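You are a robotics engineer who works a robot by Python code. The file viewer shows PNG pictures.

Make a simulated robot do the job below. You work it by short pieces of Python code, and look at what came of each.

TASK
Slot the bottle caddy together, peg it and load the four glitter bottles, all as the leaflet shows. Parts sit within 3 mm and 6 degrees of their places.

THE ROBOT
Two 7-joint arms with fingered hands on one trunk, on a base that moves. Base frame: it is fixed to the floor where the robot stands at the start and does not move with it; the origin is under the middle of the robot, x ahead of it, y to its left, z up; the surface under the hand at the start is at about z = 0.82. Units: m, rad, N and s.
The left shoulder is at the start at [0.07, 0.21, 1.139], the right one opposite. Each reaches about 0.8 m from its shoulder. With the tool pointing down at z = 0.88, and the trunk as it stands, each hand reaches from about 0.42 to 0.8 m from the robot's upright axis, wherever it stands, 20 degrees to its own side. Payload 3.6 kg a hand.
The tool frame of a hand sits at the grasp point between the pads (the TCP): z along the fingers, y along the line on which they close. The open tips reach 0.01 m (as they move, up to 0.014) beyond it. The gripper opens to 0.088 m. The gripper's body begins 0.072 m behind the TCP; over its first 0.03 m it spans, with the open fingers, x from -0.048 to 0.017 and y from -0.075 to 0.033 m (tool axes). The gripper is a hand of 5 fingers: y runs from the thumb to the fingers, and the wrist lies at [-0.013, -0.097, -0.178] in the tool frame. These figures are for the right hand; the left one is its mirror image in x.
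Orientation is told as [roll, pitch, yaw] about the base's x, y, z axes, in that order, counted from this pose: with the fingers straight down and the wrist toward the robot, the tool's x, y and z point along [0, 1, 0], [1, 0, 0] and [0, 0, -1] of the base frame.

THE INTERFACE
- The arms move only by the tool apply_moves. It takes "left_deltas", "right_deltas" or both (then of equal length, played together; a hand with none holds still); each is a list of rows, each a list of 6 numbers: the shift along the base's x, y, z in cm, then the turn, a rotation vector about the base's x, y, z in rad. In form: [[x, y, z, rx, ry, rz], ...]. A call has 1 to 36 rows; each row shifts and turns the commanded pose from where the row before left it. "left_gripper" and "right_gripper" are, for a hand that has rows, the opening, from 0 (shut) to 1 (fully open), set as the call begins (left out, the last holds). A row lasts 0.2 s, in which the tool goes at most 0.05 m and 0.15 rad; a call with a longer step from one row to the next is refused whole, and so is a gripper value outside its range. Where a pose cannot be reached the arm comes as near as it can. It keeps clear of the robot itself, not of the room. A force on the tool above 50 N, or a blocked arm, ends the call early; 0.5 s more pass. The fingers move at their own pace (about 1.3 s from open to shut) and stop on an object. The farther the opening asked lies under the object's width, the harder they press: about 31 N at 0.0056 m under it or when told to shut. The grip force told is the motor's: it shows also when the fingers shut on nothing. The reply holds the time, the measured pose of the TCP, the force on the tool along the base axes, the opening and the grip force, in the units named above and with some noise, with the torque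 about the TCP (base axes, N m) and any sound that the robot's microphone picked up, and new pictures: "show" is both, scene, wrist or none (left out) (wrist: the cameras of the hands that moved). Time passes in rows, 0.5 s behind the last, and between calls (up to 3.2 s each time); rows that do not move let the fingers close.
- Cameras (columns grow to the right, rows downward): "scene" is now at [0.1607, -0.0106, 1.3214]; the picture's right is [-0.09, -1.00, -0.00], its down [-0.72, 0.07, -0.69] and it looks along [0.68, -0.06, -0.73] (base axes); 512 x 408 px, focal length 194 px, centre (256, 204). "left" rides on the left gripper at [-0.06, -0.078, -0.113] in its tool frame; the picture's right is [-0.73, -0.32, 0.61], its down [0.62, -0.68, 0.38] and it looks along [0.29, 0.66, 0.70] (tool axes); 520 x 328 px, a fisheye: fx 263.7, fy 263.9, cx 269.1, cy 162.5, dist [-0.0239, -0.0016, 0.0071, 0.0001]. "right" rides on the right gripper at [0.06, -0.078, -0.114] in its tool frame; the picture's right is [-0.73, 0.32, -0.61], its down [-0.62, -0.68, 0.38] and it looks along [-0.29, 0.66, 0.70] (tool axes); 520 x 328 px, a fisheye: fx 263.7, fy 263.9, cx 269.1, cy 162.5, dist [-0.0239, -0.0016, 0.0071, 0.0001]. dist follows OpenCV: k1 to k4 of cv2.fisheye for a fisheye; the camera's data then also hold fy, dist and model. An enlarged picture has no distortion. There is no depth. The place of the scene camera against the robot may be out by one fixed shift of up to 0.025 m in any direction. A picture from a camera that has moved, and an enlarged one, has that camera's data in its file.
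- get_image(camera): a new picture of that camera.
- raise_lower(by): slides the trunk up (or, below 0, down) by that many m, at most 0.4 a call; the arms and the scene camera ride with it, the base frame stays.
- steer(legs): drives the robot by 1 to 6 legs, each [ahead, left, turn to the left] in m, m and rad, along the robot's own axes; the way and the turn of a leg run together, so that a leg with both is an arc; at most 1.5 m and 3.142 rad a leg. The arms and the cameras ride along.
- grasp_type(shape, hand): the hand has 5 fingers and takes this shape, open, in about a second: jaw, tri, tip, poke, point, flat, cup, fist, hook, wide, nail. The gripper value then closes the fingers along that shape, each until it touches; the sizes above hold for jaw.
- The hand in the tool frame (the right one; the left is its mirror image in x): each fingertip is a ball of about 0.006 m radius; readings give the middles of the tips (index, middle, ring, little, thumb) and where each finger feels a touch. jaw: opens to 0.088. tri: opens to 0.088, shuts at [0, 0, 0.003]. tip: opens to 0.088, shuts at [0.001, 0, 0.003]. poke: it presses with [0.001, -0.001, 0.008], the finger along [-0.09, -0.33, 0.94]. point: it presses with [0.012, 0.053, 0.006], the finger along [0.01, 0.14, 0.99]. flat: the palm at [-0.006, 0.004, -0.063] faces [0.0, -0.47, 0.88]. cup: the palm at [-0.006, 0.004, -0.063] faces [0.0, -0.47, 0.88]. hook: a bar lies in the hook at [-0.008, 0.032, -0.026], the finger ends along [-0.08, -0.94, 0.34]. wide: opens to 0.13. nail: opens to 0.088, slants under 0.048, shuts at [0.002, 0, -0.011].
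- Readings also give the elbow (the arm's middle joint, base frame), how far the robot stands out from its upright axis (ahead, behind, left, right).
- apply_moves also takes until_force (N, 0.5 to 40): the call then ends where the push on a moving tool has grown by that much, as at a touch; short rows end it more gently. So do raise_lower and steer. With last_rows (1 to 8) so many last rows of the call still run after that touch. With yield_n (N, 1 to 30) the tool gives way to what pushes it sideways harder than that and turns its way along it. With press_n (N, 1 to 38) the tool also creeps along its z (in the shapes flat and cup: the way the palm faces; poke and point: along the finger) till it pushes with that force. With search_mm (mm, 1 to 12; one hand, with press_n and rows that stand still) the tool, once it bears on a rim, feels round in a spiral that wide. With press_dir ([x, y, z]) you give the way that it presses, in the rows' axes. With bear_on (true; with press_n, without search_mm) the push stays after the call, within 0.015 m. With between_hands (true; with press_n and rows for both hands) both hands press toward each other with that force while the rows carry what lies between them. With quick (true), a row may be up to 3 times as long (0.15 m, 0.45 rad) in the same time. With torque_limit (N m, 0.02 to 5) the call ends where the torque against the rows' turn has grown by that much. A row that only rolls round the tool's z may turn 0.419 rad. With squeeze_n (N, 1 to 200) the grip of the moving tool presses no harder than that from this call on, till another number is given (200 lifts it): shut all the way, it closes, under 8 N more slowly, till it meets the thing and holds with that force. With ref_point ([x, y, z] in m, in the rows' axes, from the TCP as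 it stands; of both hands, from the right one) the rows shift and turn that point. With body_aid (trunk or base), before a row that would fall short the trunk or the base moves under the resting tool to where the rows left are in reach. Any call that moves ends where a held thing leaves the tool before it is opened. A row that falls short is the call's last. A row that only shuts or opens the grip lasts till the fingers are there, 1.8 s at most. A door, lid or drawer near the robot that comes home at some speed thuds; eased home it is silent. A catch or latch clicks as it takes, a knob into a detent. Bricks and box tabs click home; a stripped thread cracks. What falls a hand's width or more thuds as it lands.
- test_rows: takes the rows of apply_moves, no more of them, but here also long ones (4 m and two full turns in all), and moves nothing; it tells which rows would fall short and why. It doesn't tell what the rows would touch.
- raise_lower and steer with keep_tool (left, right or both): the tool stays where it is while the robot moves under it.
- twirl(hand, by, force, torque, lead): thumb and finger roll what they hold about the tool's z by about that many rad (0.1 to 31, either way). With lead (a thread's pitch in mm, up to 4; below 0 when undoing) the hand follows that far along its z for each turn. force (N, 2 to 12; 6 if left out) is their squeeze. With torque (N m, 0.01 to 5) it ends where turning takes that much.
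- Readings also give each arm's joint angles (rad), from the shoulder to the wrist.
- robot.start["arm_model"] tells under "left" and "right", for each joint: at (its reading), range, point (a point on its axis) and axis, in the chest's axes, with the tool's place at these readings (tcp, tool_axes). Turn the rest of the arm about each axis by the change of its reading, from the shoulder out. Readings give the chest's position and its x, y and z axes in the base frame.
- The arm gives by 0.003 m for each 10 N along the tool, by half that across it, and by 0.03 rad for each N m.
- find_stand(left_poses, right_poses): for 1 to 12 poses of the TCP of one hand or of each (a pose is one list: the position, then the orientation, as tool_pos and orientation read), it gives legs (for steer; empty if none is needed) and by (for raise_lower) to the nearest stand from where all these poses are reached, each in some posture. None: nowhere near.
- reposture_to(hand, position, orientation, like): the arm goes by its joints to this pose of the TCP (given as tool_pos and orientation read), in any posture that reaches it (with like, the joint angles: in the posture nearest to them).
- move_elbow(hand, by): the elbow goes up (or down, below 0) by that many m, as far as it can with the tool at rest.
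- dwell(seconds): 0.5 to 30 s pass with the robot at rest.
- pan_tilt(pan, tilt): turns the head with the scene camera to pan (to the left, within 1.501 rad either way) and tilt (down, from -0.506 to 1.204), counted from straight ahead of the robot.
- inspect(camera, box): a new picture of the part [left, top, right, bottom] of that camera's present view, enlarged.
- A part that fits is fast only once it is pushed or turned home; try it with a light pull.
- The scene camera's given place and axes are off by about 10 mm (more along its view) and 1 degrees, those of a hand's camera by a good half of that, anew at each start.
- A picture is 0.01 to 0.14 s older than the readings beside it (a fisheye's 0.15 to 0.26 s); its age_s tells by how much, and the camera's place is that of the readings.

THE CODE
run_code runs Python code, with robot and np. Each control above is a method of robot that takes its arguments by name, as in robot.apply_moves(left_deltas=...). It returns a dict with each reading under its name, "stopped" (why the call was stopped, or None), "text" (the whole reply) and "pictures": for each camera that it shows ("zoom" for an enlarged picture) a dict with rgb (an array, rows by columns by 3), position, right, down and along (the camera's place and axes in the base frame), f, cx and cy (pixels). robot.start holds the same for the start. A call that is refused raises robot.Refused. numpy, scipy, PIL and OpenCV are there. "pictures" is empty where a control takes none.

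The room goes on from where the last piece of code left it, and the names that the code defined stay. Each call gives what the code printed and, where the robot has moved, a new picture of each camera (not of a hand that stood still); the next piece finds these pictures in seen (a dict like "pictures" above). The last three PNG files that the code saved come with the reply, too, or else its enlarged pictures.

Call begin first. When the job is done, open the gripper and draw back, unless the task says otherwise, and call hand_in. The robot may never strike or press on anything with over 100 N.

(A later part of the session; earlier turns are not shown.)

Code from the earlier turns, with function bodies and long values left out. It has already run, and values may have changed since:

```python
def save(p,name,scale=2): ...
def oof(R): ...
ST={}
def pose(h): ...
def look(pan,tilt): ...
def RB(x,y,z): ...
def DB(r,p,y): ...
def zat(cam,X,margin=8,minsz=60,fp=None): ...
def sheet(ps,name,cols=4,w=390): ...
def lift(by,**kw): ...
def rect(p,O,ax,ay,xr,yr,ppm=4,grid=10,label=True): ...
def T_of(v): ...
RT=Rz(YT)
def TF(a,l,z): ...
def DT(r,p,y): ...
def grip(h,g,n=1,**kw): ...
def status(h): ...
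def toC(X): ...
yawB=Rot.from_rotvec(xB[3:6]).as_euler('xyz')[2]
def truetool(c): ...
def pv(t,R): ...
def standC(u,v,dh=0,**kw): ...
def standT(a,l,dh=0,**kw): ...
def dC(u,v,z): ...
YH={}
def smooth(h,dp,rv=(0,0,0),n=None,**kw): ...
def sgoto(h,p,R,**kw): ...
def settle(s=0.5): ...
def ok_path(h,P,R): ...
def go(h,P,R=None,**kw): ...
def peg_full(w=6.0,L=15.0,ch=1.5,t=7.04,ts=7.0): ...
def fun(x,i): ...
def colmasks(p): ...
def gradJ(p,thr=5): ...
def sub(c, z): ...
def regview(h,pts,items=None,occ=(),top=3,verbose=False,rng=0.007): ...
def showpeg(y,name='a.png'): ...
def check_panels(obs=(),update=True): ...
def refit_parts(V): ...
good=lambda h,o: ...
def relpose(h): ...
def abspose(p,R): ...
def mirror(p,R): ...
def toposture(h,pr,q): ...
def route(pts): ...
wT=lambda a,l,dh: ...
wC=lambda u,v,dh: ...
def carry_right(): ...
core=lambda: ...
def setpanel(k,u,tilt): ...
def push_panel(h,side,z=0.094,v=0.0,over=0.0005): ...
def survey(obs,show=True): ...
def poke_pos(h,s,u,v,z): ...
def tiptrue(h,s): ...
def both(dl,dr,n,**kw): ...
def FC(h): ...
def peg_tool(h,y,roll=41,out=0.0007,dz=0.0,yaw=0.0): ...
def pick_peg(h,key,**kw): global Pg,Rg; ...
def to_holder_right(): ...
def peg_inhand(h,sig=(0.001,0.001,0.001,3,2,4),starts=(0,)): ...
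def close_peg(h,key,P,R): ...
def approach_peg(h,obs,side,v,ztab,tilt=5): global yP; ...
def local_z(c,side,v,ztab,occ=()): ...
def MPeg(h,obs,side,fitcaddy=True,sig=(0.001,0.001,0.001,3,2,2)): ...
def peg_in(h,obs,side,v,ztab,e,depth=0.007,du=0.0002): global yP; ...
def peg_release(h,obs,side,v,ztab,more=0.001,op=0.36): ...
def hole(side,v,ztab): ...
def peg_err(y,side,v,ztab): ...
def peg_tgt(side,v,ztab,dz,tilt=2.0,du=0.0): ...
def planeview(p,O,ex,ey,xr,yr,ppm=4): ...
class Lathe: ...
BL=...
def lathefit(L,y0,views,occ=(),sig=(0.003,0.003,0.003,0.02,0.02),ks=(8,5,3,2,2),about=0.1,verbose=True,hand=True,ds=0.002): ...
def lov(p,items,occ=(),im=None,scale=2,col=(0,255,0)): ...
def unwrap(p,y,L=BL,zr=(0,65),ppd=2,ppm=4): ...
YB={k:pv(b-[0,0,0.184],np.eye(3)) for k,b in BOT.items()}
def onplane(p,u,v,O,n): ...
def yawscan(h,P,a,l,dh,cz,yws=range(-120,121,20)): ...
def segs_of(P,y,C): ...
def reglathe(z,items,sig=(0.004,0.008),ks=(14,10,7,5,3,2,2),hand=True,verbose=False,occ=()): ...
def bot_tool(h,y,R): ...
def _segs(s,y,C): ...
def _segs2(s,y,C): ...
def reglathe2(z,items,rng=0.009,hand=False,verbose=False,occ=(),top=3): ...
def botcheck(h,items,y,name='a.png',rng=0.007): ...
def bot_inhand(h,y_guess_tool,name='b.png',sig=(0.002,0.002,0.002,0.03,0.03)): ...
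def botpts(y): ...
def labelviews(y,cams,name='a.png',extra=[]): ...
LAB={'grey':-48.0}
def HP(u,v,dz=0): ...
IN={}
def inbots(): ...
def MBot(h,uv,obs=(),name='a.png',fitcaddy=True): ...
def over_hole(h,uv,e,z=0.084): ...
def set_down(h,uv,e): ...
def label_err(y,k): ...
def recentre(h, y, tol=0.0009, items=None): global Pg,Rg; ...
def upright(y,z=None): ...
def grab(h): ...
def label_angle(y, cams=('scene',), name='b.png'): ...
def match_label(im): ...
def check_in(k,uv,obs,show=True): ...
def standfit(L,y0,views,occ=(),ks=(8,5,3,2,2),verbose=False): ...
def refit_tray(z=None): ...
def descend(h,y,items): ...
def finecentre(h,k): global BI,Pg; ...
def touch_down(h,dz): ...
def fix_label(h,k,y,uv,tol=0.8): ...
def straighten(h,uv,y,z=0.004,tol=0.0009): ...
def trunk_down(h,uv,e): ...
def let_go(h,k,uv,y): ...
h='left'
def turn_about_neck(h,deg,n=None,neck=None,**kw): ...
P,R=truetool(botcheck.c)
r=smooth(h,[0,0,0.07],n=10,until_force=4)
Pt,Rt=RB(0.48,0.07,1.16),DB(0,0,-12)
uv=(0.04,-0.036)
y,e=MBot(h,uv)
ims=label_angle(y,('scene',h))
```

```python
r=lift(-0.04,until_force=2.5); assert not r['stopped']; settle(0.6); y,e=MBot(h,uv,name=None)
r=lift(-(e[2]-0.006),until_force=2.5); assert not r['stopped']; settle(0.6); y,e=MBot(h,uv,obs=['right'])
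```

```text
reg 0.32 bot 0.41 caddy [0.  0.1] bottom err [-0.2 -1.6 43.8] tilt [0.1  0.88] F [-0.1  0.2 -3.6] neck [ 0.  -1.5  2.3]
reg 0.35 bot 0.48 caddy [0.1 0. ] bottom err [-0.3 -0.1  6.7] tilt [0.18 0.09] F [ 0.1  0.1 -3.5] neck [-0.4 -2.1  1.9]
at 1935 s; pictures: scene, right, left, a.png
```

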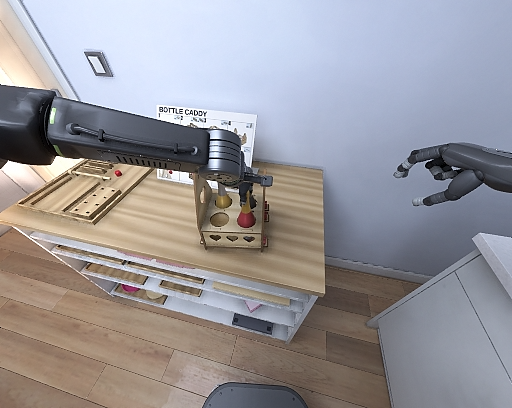

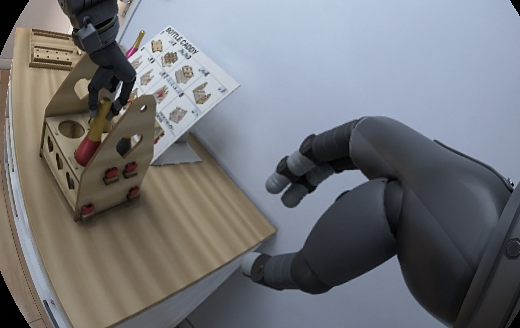

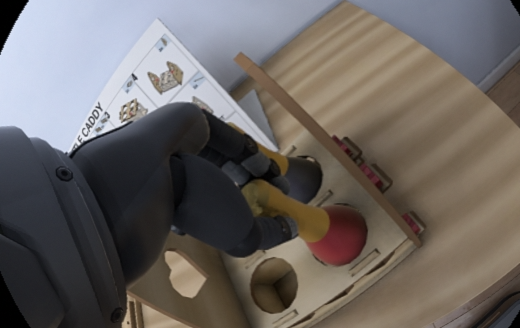

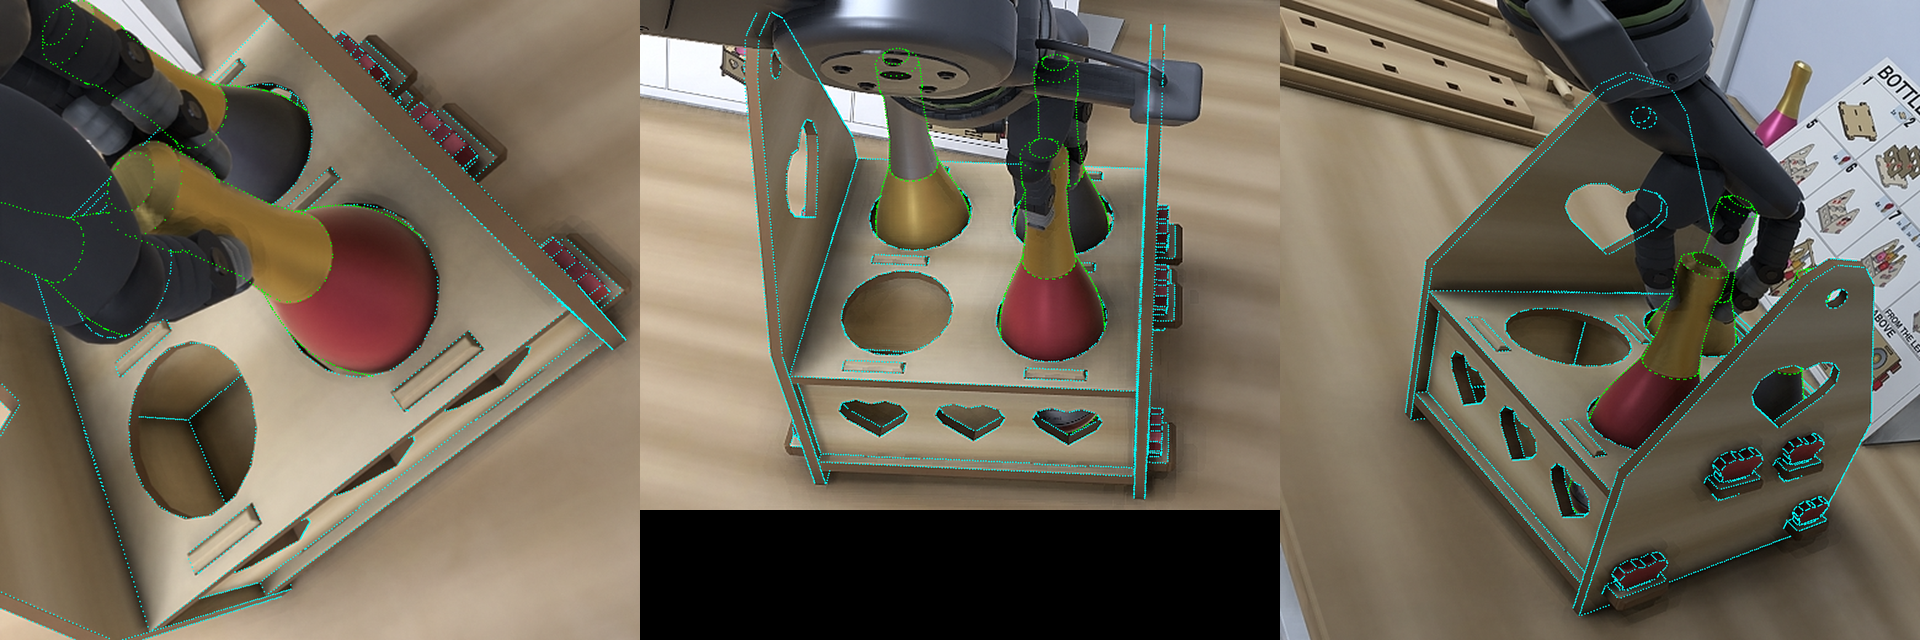

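```python
y,e=trunk_down(h,uv,e); print(label_err(y,'red')); assert FC(h)[2]>-1.5 and abs(e[2])<0.002; let_go(h,'red',uv,y)
```

```text
[-0.3 -0.4 -1.7]
[ 0.3 -0.6  0.7]
reg 0.34 bot 0.41 caddy [0. 0.] bottom err [-0.  -2.   0.5] tilt [0.   0.52] F [ 0.3 -0.6  0.7] neck [ 0.1 -2.   1.2]
-0.6151224608125574
fit: ['scene 2872/7807 in 2336 med 0.32']
caddy moved [-0.09 -0.03] mm 0.0 deg
fit: ['scene 249/377 in 166 med 0.38', 'left 166/378 in 100 med 0.46']
red err [ 0.2 -1.9 -0.1] tilt [-0. -0.]
at 1950 s; pictures: scene, right, left, a.png
```

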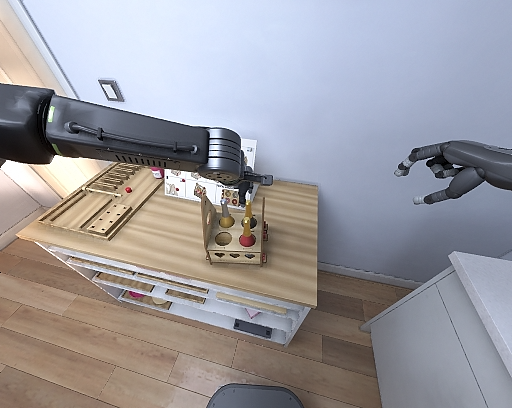

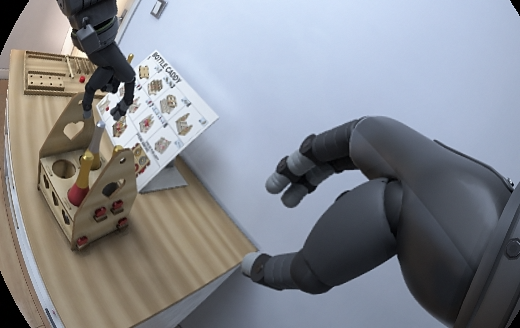

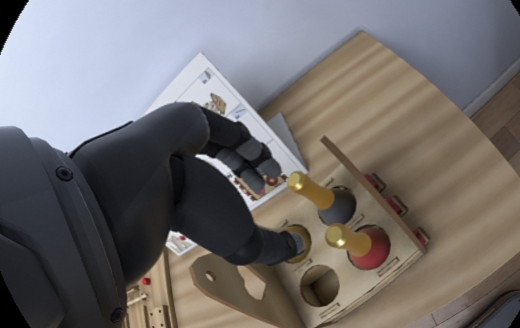

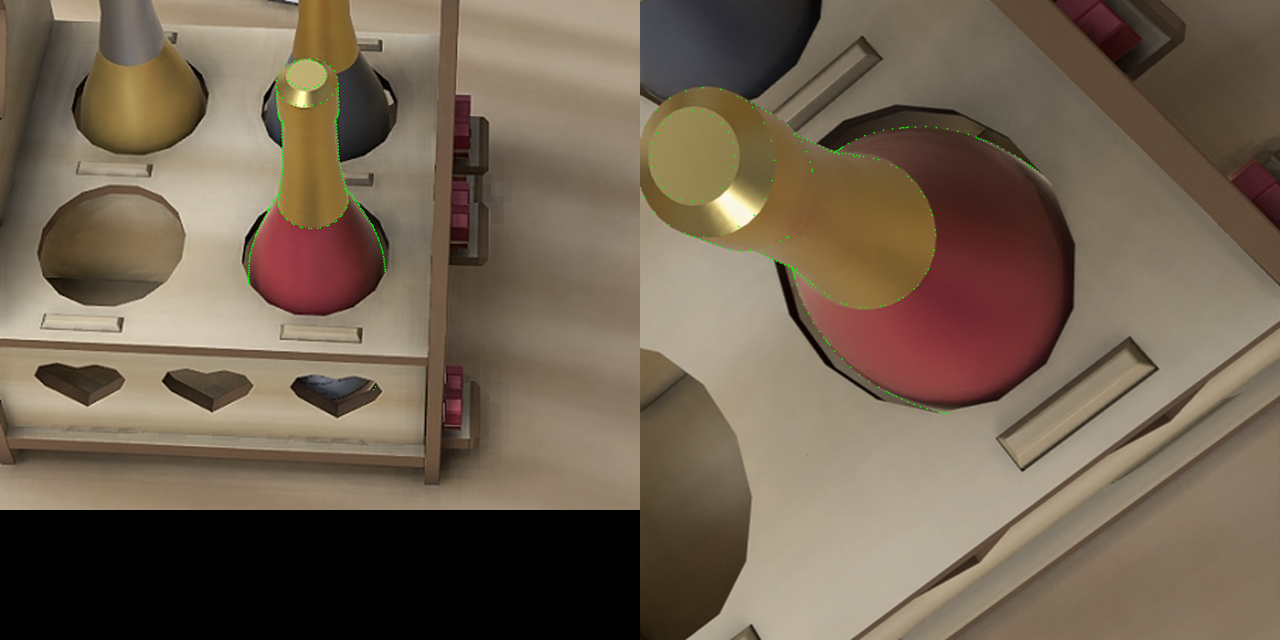

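```python
route([wC(0.0,-0.80,0)]); cz=ST['chest position'][2]; print(cz)
go('left',RB(0.45,0.24,cz-0.06),DB(-10,-25,-20)); go('right',RB(0.55,-0.2,cz-0.10),DB(0,0,10)); grip('right',0.5,n=2)
route([wT(-0.72,-0.05,18)]); standT(-0.47,-0.03,20); lift(1.215-ST['chest position'][2]); look(-0.5,0.6); settle(0.5)
h='right'; Rg=DT(0,0,5); go(h,T_of(YB['pink'])[0]+[0,0,0.30]-0.03*RT[:,0],Rg); settle(0.6)
z3=refit_tray(); BI=[(BL,y) for y in YB.values()]
y=YB['pink']; Pg=bot_tool(h,y,Rg)-Rg@[0,-0.0015,0]; print(ok_path(h,Pg,Rg)[1][:100])
go(h,Pg+[0,0,0.07],Rg); P,R=botcheck(h,BI,y,rng=0.009)
sheet([lov(z3,BI),lov(botcheck.c,BI)],'a.png',2,800); print(match_label(unwrap(z3,y,ppd=4)))
```

```text
1.3054
left at [ 0.2842 -0.4103  1.2462] [-10.  -25.3   0.2] err mm [-0.8 -1.3  0.8] deg 0.39 F [0.1, -0.2, 0.2] q [2.203, 1.614, -1.976, 2.386, 1.319, -0.7, 0.62]
right at [ 0.5328 -0.7846  1.2057] [-0.1  0.1 30.7] err mm [0.3 1.8 0.3] deg 0.29 F [0.8, 0.3, 0.0] q [2.152, 0.922, -2.054, 1.916, 1.401, -0.997, 0.883]
base [0.1274 0.0982 0.51  ] asked [0.1257 0.0973 0.5088]
right at [0.8866 0.062  1.1202] [ 0.2  0.  14.3] err mm [ 1.9  2.2 -1.6] deg 0.21 F [0.1, -0.1, 0.0] q [2.053, 0.922, -2.089, 1.269, 1.511, -0.991, 0.642]
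fit: ['scene 355/382 in 237 med 0.49']
pink [ 305.8 -189.4  821.8]
every row is in reach
right fingertips at the last pose, as now bent (base frame): [[0.943, 0.076, 0
right at [0.9187 0.0639 1.0573] [-0.3 -0.1 13.9] err mm [-0.9 -0.1  1. ] deg 0.41 F [0.4, -0.1, 0.6] q [1.868, 0.845, -2.061, 1.08, 1.525, -0.862, 0.581]
med 0.31 n 227 true-read [ 7.1  0.7 -1. ] err(tool xy, z) [-0.6  6.5 69.6] [-0.46  0.12 -0.29]
(np.float64(-179.2), 0.92)
at 1972 s; pictures: scene, right, left, a.png
```

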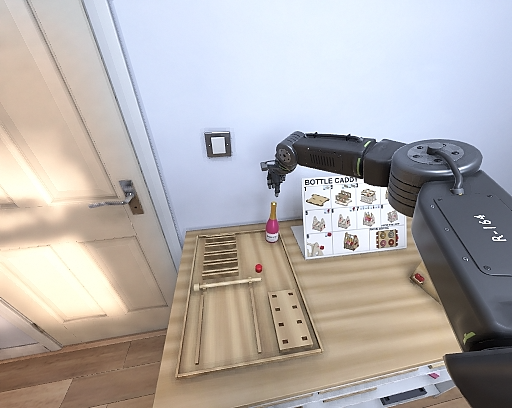

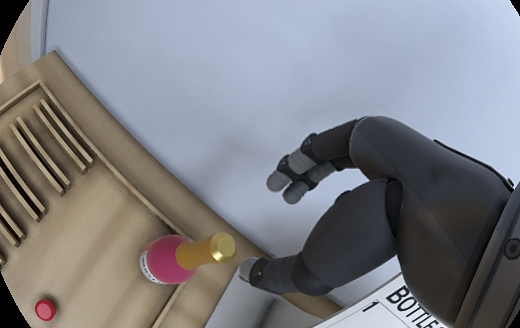

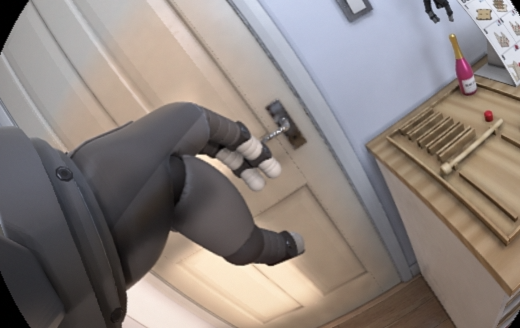

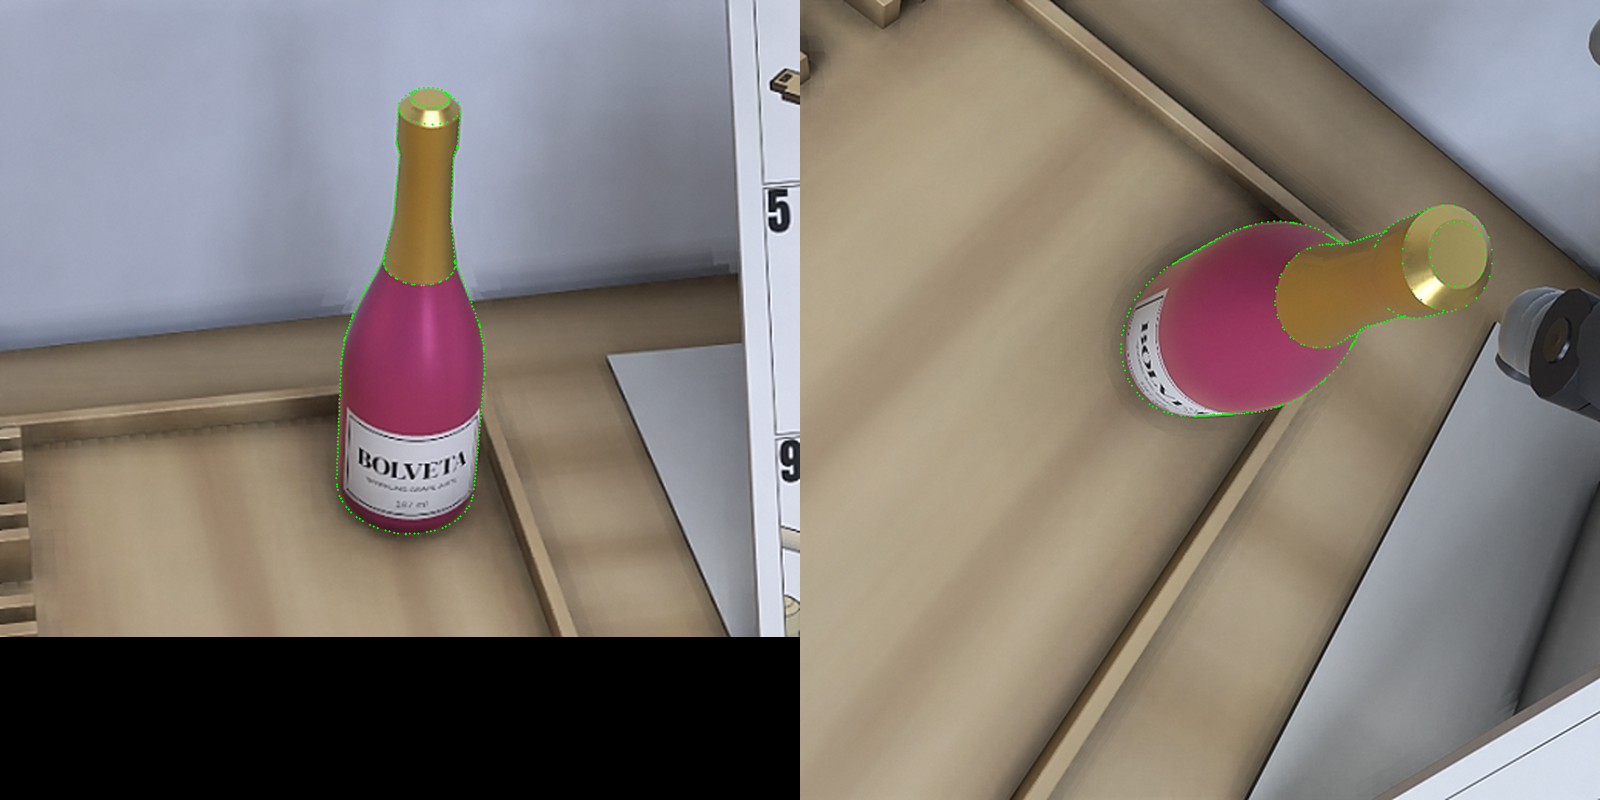

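```python
P,R=descend(h,y,BI); y=finecentre(h,'pink'); P,R=truetool(botcheck.c); YH[h]=pv(R.T@(T_of(y)[0]-P),R.T@T_of(y)[1]); grab(h)
r=smooth(h,[0,0,0.012],n=6); settle(0.8); status(h); yy=bot_inhand(h,YH[h])
```

```text
med 0.36 n 222 true-read [ 7.   0.4 -0.6] err(tool xy, z) [-0.9  6.4 70. ] [-0.42  0.16 -0.29]
med 0.30 n 218 true-read [ 6.3  1.9 -0.6] err(tool xy, z) [-0.1 -1.1 41.7] [-0.02  0.23  0.19]
med 0.31 n 219 true-read [ 5.7  1.4 -1.1] err(tool xy, z) [-0.2  0.6 19.5] [-0.02  0.24  0.21]
med 0.33 n 230 true-read [ 5.7  1.8 -1.2] err(tool xy, z) [ 0.2 -0.   1.6] [-0.13 -0.02  0.29]
med 0.36 n 235 true-read [ 5.4  0.4 -1.1] err(tool xy, z) [ 0.2 -1.1 -0.3] [-0.13 -0.02  0.29]
med 0.41 n 233 true-read [7.  1.4 0. ] err(tool xy, z) [ 0.1  0.5 -0.5] [-0.03  0.19  0.27]
right pos [0.9131 0.0628 0.9858] ori [ 0.1 -0.2 14.4] F [0.1, -0.33, -0.24] T [-0.02, 0.01, -0.02] gap 0.0428 grip 0.1 touch None
fit: ['right 305/380 in 223 med 0.38']
pink [ 305.9 -189.4  821.8] err [ 0.2  0.4 -0.5]
right pos [0.9142 0.0629 0.9864] ori [ 0.1 -0.2 14.4] F [-0.41, 0.38, 0.62] T [-0.02, -0.01, -0.06] gap 0.0138 grip 8.5 touch [[0.004, 0.0086, 0.0037], [-0.0061, 0.0078, 0.0028], None, None, [-0.0005, -0.0123, 0.002]]
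right pos [0.9137 0.0632 0.9981] ori [ 0.1 -0.2 14.4] F [-0.03, -0.02, -3.46] T [0.0, -0.03, 0.01] gap 0.0131 grip 12.2 touch [[0.0033, 0.0084, 0.0029], [-0.0066, 0.0079, 0.0026], None, None, [-0.0006, -0.0112, 0.0014]]
fit: ['right 298/380 in 194 med 0.39']
neck in tool [-1.  -0.8  3.3] tilt world [-0.22 -0.19] tilt tool [-0.12 -0.1 ]
at 1988 s; pictures: scene, right, a.png, b.png
```

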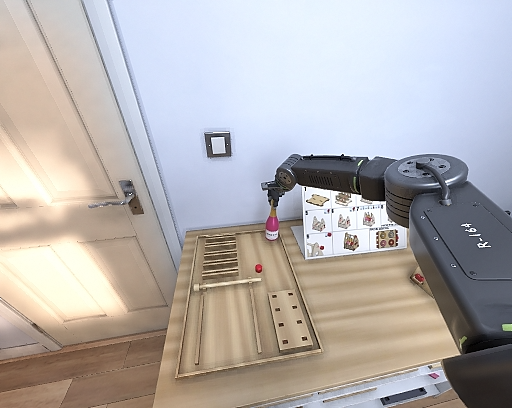

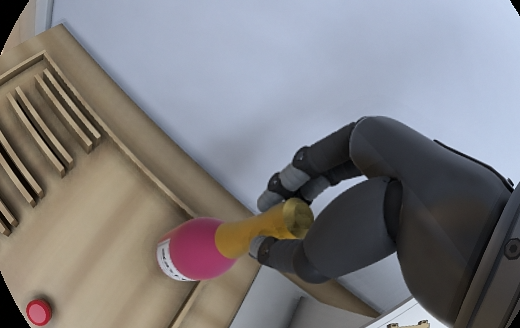

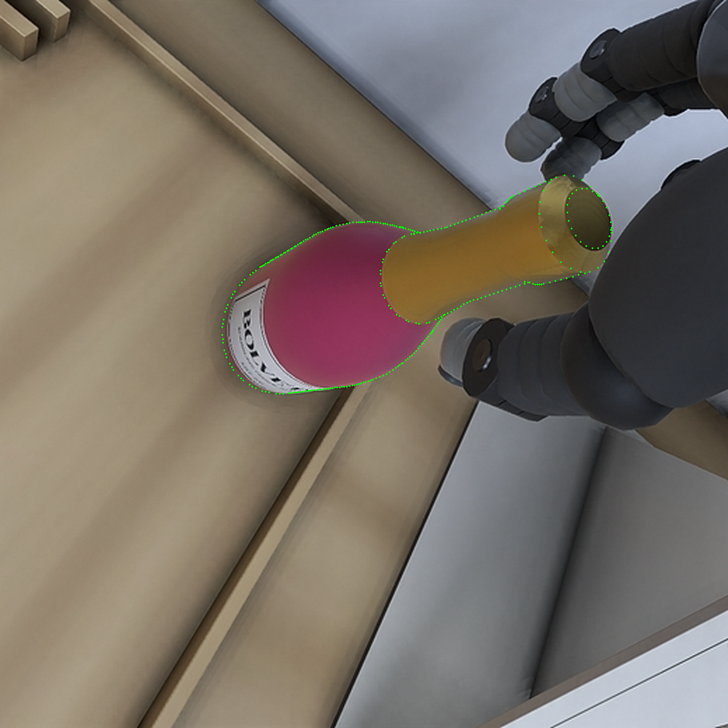

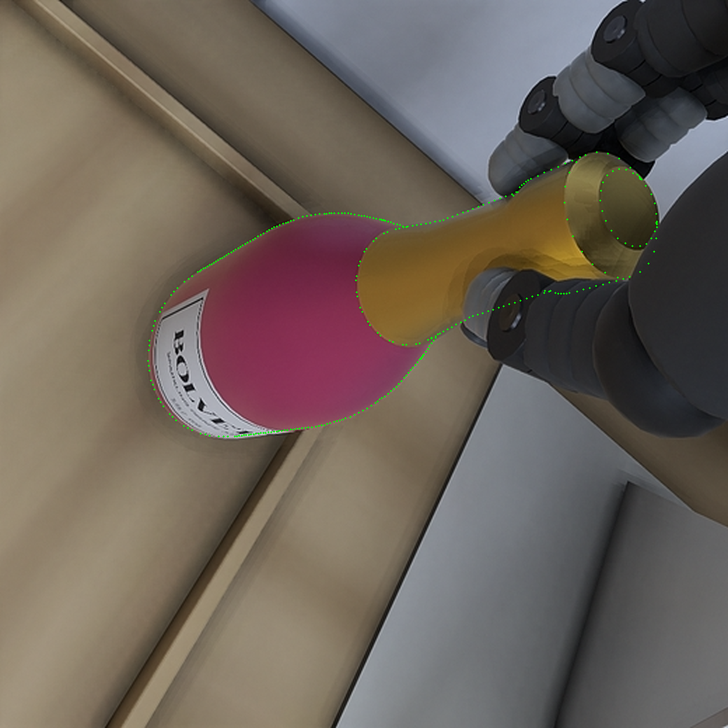

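```python
r=smooth(h,[0,0,0.06],n=10,until_force=4); assert not r['stopped']
lift(0.10); Pt,Rt=RB(0.48,-0.07,1.16),DB(0,0,14); assert ok_path(h,Pt,Rt)[0]; sgoto(h,Pt,Rt,n=30); settle(0.6); status(h); assert FC(h)[2]<-2.5; del YB['pink']
route([wT(-0.72,-0.08,14),wC(-0.09,-0.78,0)]); print(toC(pose(h)[0]))
standC(-0.09,-0.64,0); print(toC(pose(h)[0])); standC(-0.09,-0.585,0); print(toC(pose(h)[0])); lift(-0.035); look(-0.1,0.8); settle(0.7)
uv=(-0.04,-0.036); y,e=MBot(h,uv); y,e=fix_label(h,'pink',y,uv,tol=1.5); print(np.degrees(oof(pose(h)[1]))-[0,0,np.degrees(yawB)+90])
```

```text
right err [2.  0.8 1.1] 0.17 q [2.032, 0.654, -2.005, 2.149, 1.129, -1.061, 1.414]
right pos [0.5832 0.2717 1.1621] ori [ 0.1 -0.1 43.3] F [0.27, -0.36, -3.34] T [0.01, 0.01, 0.02] gap 0.0127 grip 11.9 touch [[0.005, 0.0076, 0.003], [-0.0065, 0.0077, 0.0032], None, None, [0.0012, -0.0116, 0.0011]]
[-0.0155 -0.3009  1.1613]
edge clearance 0.485
base [ 0.0671 -0.6494  0.354 ] asked [ 0.0635 -0.6483  0.3521]
[-0.0156 -0.1538  1.1604]
edge clearance 0.431
base [ 0.1118 -0.6288  0.344 ] asked [ 0.1152 -0.6293  0.3521]
[-0.0183 -0.1067  1.1634]
reg 0.30 bot 0.61 caddy [-0.  -0.2] bottom err [ 23.  -67.2 122.2] tilt [-0.56 -0.44] F [-0.2 -0.  -3.5] neck [-0.7 -1.1  3.2]
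[(np.float64(180.2), 0.95), (np.float64(181.2), 0.72)] label err -0.3
[ 0.0573  0.     13.589 ]
at 2014 s; pictures: scene, right, left, a.png, b.png
```

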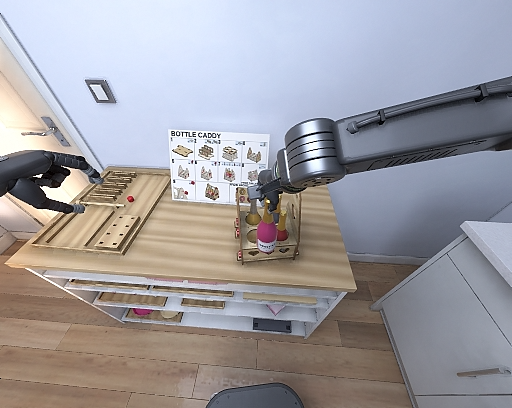

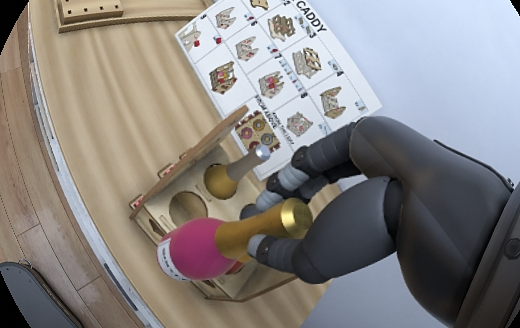

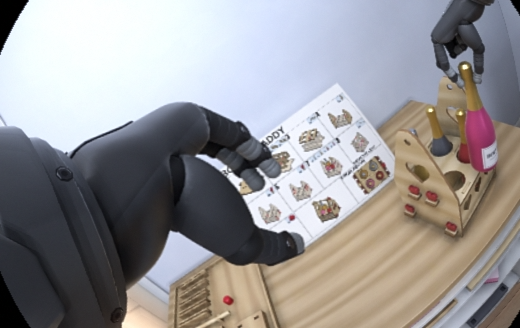

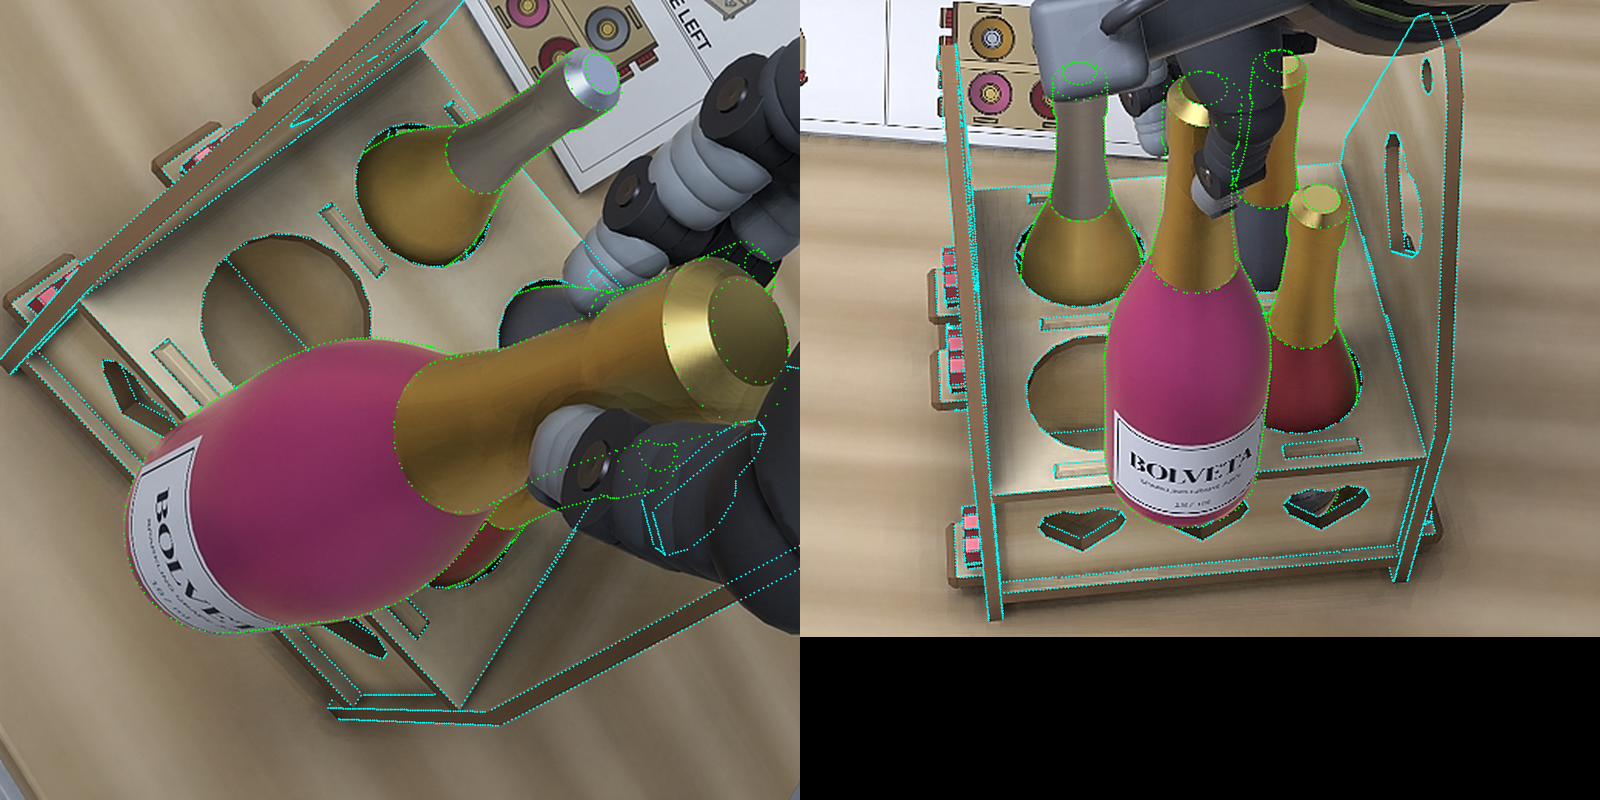

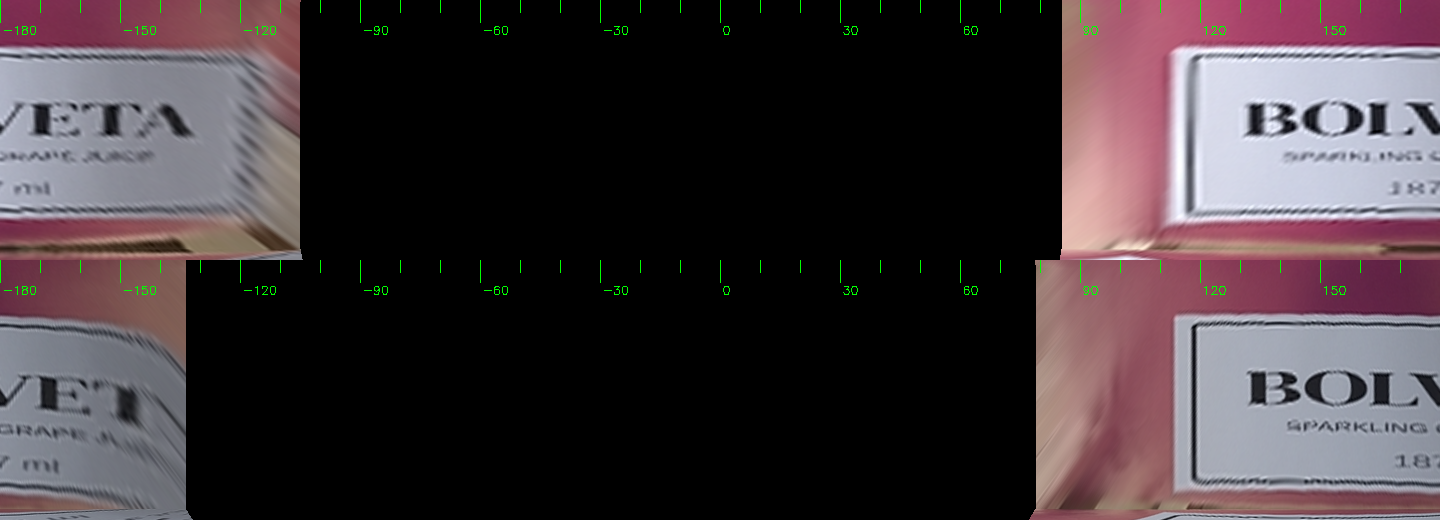

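```python
smooth(h,-dC(e[0],e[1],e[2]-0.092),n=14); settle(0.7); y,e=MBot(h,uv,name=None)
y,e=straighten(h,uv,y,z=0.085); assert np.hypot(e[0],e[1])<0.002
r=lift(-0.04,until_force=2.5); assert not r['stopped']; settle(0.6); y,e=MBot(h,uv,name=None); ims=label_angle(y,('scene',h)); print([match_label(i) for i in ims], label_err(y,'pink'))
r=lift(-(e[2]-0.005),until_force=2.5); assert not r['stopped']; settle(0.6); y,e=MBot(h,uv,obs=['left'])
```

```text
reg 0.19 bot 0.61 caddy [-0.   0.1] bottom err [-2.  -1.6 91.5] tilt [0.11 0.18] F [ 0.   0.  -3.6] neck [-0.9 -1.1  3.4]
reg 0.21 bot 0.69 caddy [0. 0.] bottom err [-0.2 -1.4 85. ] tilt [-0.05  0.52] F [-0.   0.  -3.4] neck [-1.2 -0.9  3.4]
reg 0.18 bot 0.45 caddy [0. 0.] bottom err [-0.  -0.7 83.7] tilt [0.22 0.5 ] F [-0.1  0.  -3.5] neck [-1.6 -0.3  4.2]
reg 0.23 bot 0.42 caddy [ 0.1 -0. ] bottom err [ 0.4  1.2 43.8] tilt [0.36 0.21] F [-0.2  0.1 -3.4] neck [-2.6  0.4  4.8]
[(np.float64(-178.0), 0.83), (np.float64(-180.2), 0.92)] -0.23562134567794146
reg 0.21 bot 0.48 caddy [-0.   0.1] bottom err [0.6 0.6 5.6] tilt [ 0.16 -0.2 ] F [ 0.3 -0.2 -3.4] neck [-1.9 -0.5  4.1]
at 2028 s; pictures: scene, right, left, b.png, a.png
```

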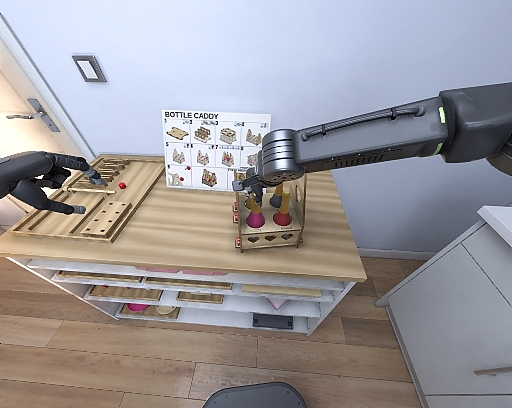

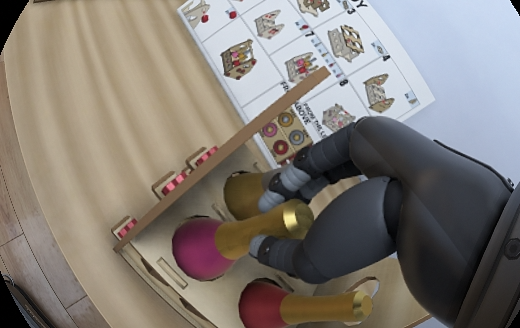

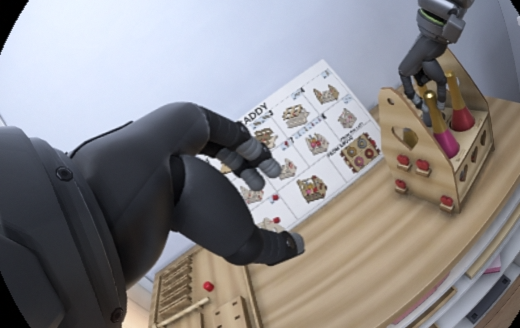

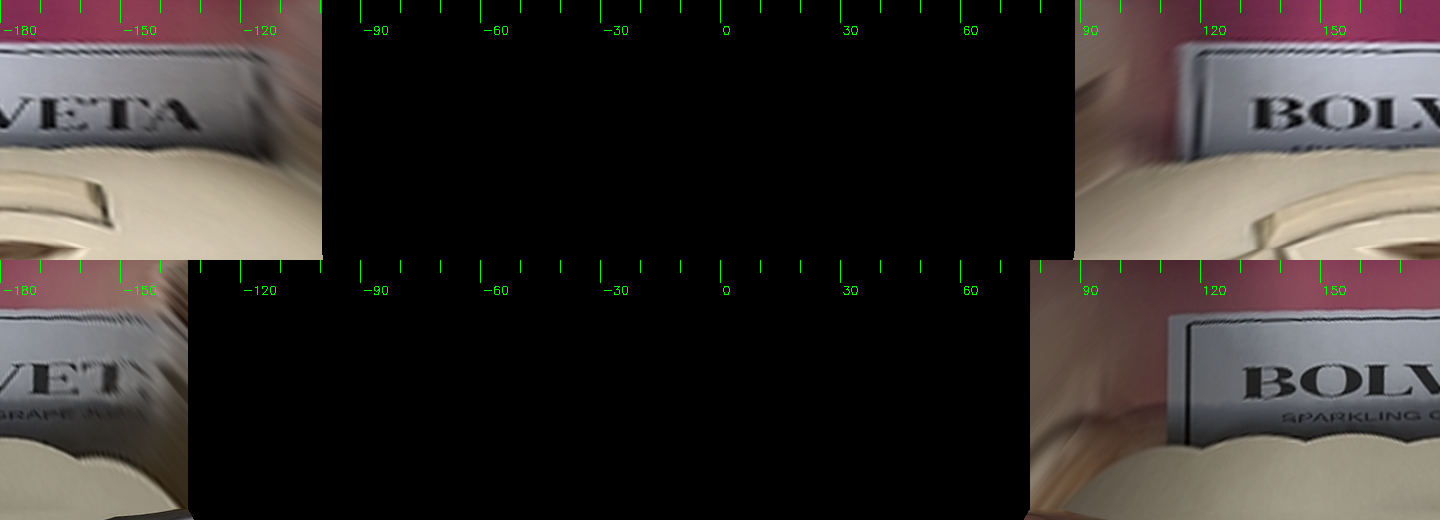

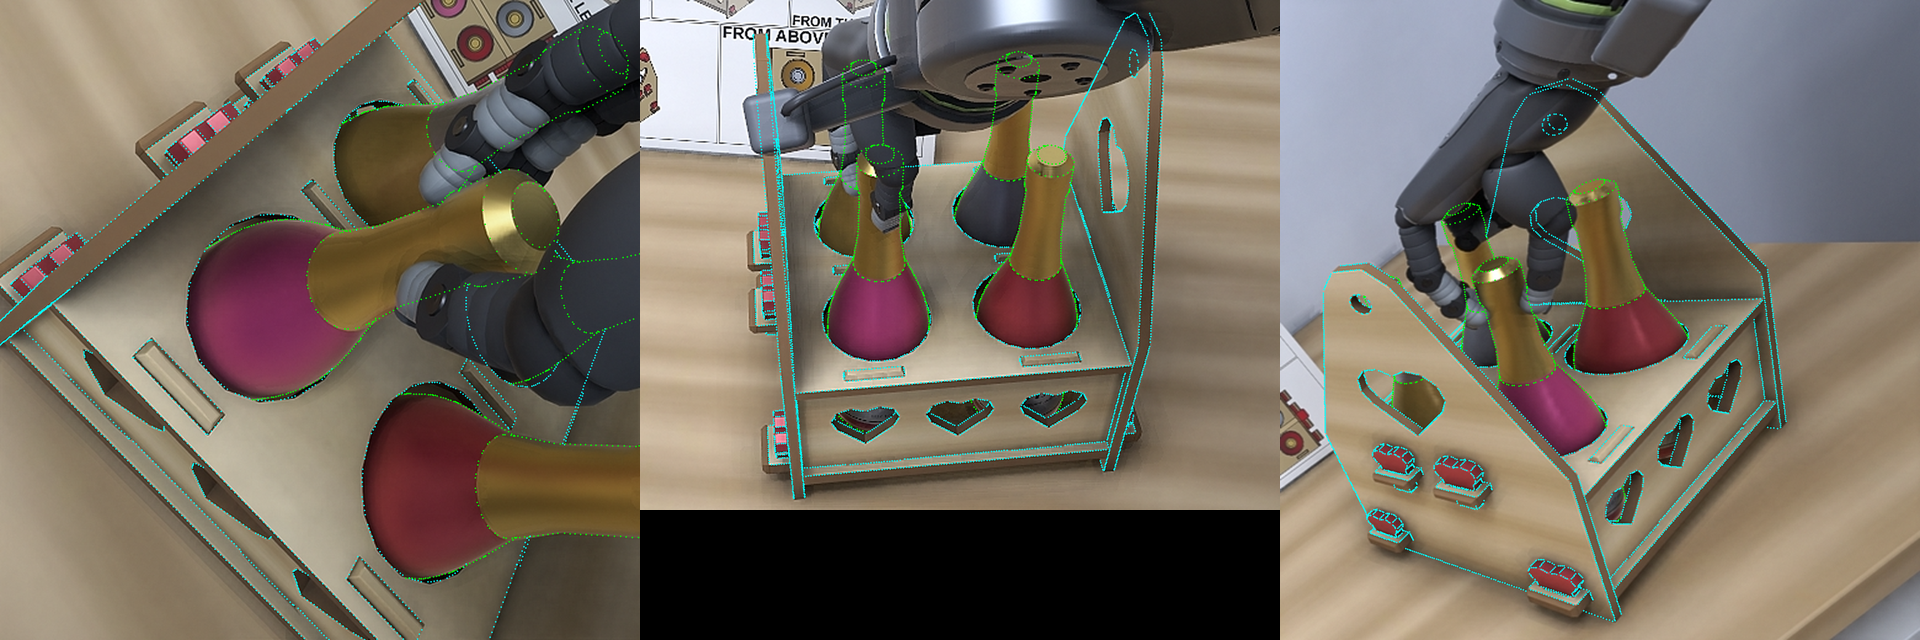

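```python
y,e=trunk_down(h,uv,e); print(label_err(y,'pink')); assert FC(h)[2]>-1.5 and abs(e[2])<0.002; let_go(h,'pink',uv,y); print(IN)
```

```text
[-0.2  0.1 -3.6]
[-0.5 -0.3 -2.4]
[-0.4 -0.2  0.9]
reg 0.20 bot 0.45 caddy [0. 0.] bottom err [ 0.2  0.4 -0.6] tilt [0.56 0.06] F [-0.4 -0.2  0.9] neck [-2.  -0.4  3.5]
-0.22975758447000771
fit: ['scene 2498/7823 in 2074 med 0.28']
caddy moved [-0.03 -0.09] mm -0.02 deg
fit: ['scene 246/378 in 150 med 0.49', 'right 196/376 in 122 med 0.39']
pink err [ 0.5 -0.4 -0.2] tilt [-0.  0.]
{'grey': (np.float64(0.03919275580571711), np.float64(0.03512604770321138)), 'gold': (np.float64(-0.03966473457193786), np.float64(0.035988101029983066)), 'red': (np.float64(0.04020013194733589), np.float64(-0.03794995668341434)), 'pink': (np.float64(-0.03951471894050014), np.float64(-0.036417963773355384))}
at 2044 s; pictures: scene, right, left, a.png
```

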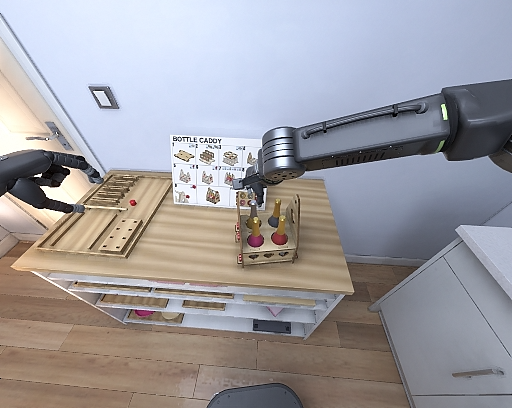

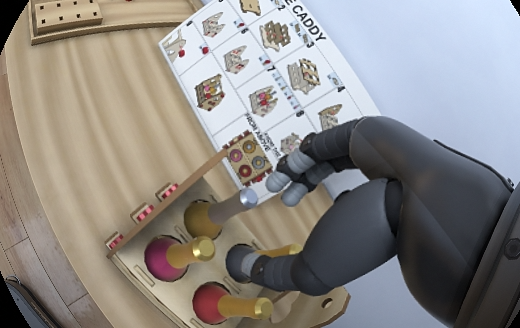

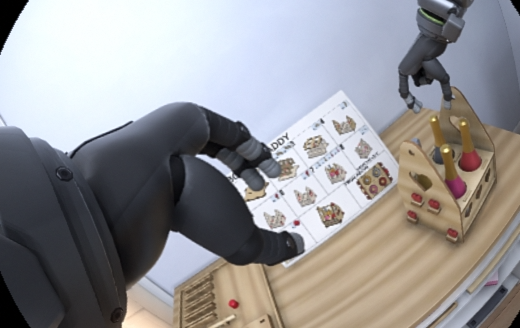

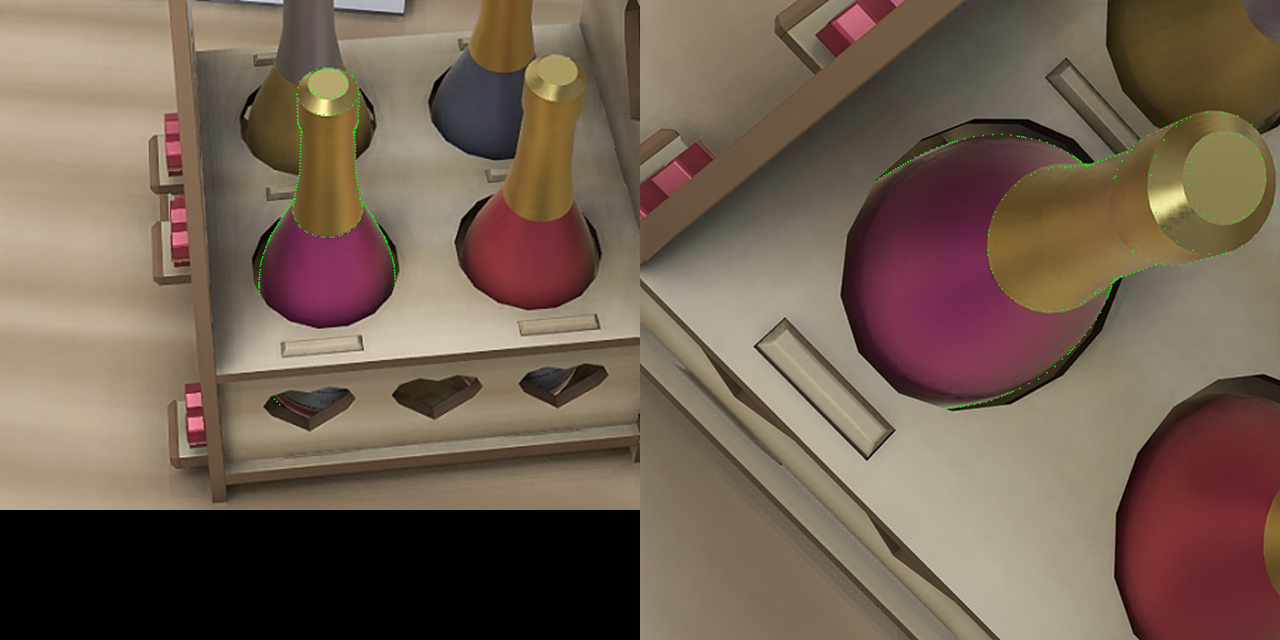

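```python
route([wC(-0.14,-0.80,0)]); cz=ST['chest position'][2]; print(cz)
go('right',RB(0.52,-0.22,cz-0.17),DB(0,0,30)); go('left',RB(0.52,0.22,cz-0.17),DB(0,0,-20))
route([wT(-0.70,-0.05,0)]); standT(-0.47,-0.05,0); lift(1.22-ST['chest position'][2]); look(0.1,0.75); settle(0.6)
rp=np.array([TF(0.11,0.13,0.84),TF(0.11,-0.12,0.84),TF(0.17,-0.12,0.84)])
zs=zat('scene',rp,margin=6); save(rect(zs,TF(0,0,0.84),-RT[:,1],RT[:,0],(-140,140),(70,190),ppm=5),'a.png',1)
```

```text
1.3049
right at [ 0.4644 -0.6856  1.1347] [ 0.1 -0.6 50.6] err mm [-0.5 -2.8 -0.2] deg 0.6 F [0.1, 0.0, -0.6] q [2.04, 1.091, -2.124, 1.974, 1.463, -0.75, 0.417]
left at [ 0.3099 -0.271   1.1354] [-0.   0.2  0.1] err mm [-1.2 -0.5  0.5] deg 0.43 F [0.1, 1.1, 0.5] q [2.026, 1.072, -2.091, 2.025, 1.297, -0.843, 0.723]
base [0.1244 0.073  0.158 ] asked [0.1288 0.0776 0.1597]
at 2060 s; pictures: scene, right, left, a.png
```

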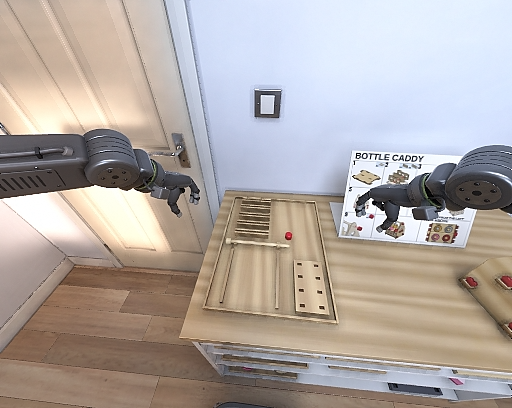

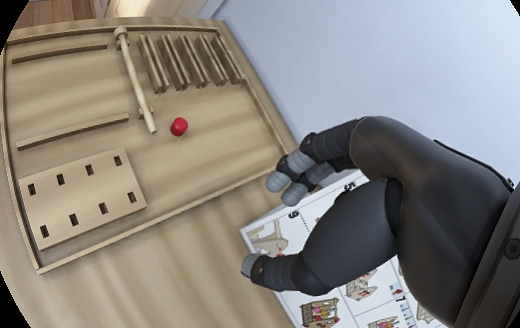

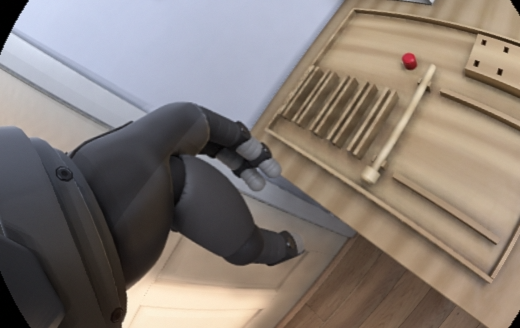

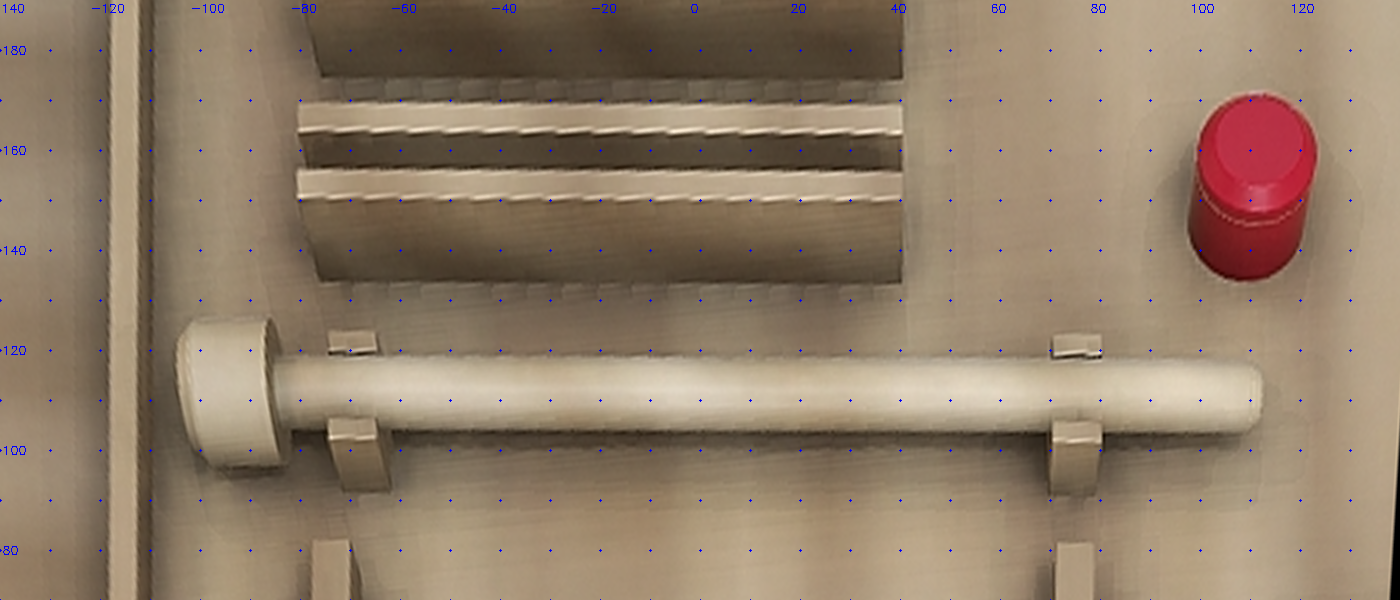

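```python
hd=np.array([TF(0.11+a,0.09+l,0.84+z) for a in(-0.02,0.02) for l in(-0.03,0.02) for z in(-0.015,0.015)])
tp=np.array([TF(a,l,z) for a in(0.10,0.17) for l in(-0.09,-0.125) for z in(0.82,0.85)])
Z=[zat(c,p,margin=2,minsz=36) for p in(hd,tp) for c in('scene','left','right')]
sheet(Z,'a.png',3,640)
```

```text
at 2060 s; pictures: a.png
```

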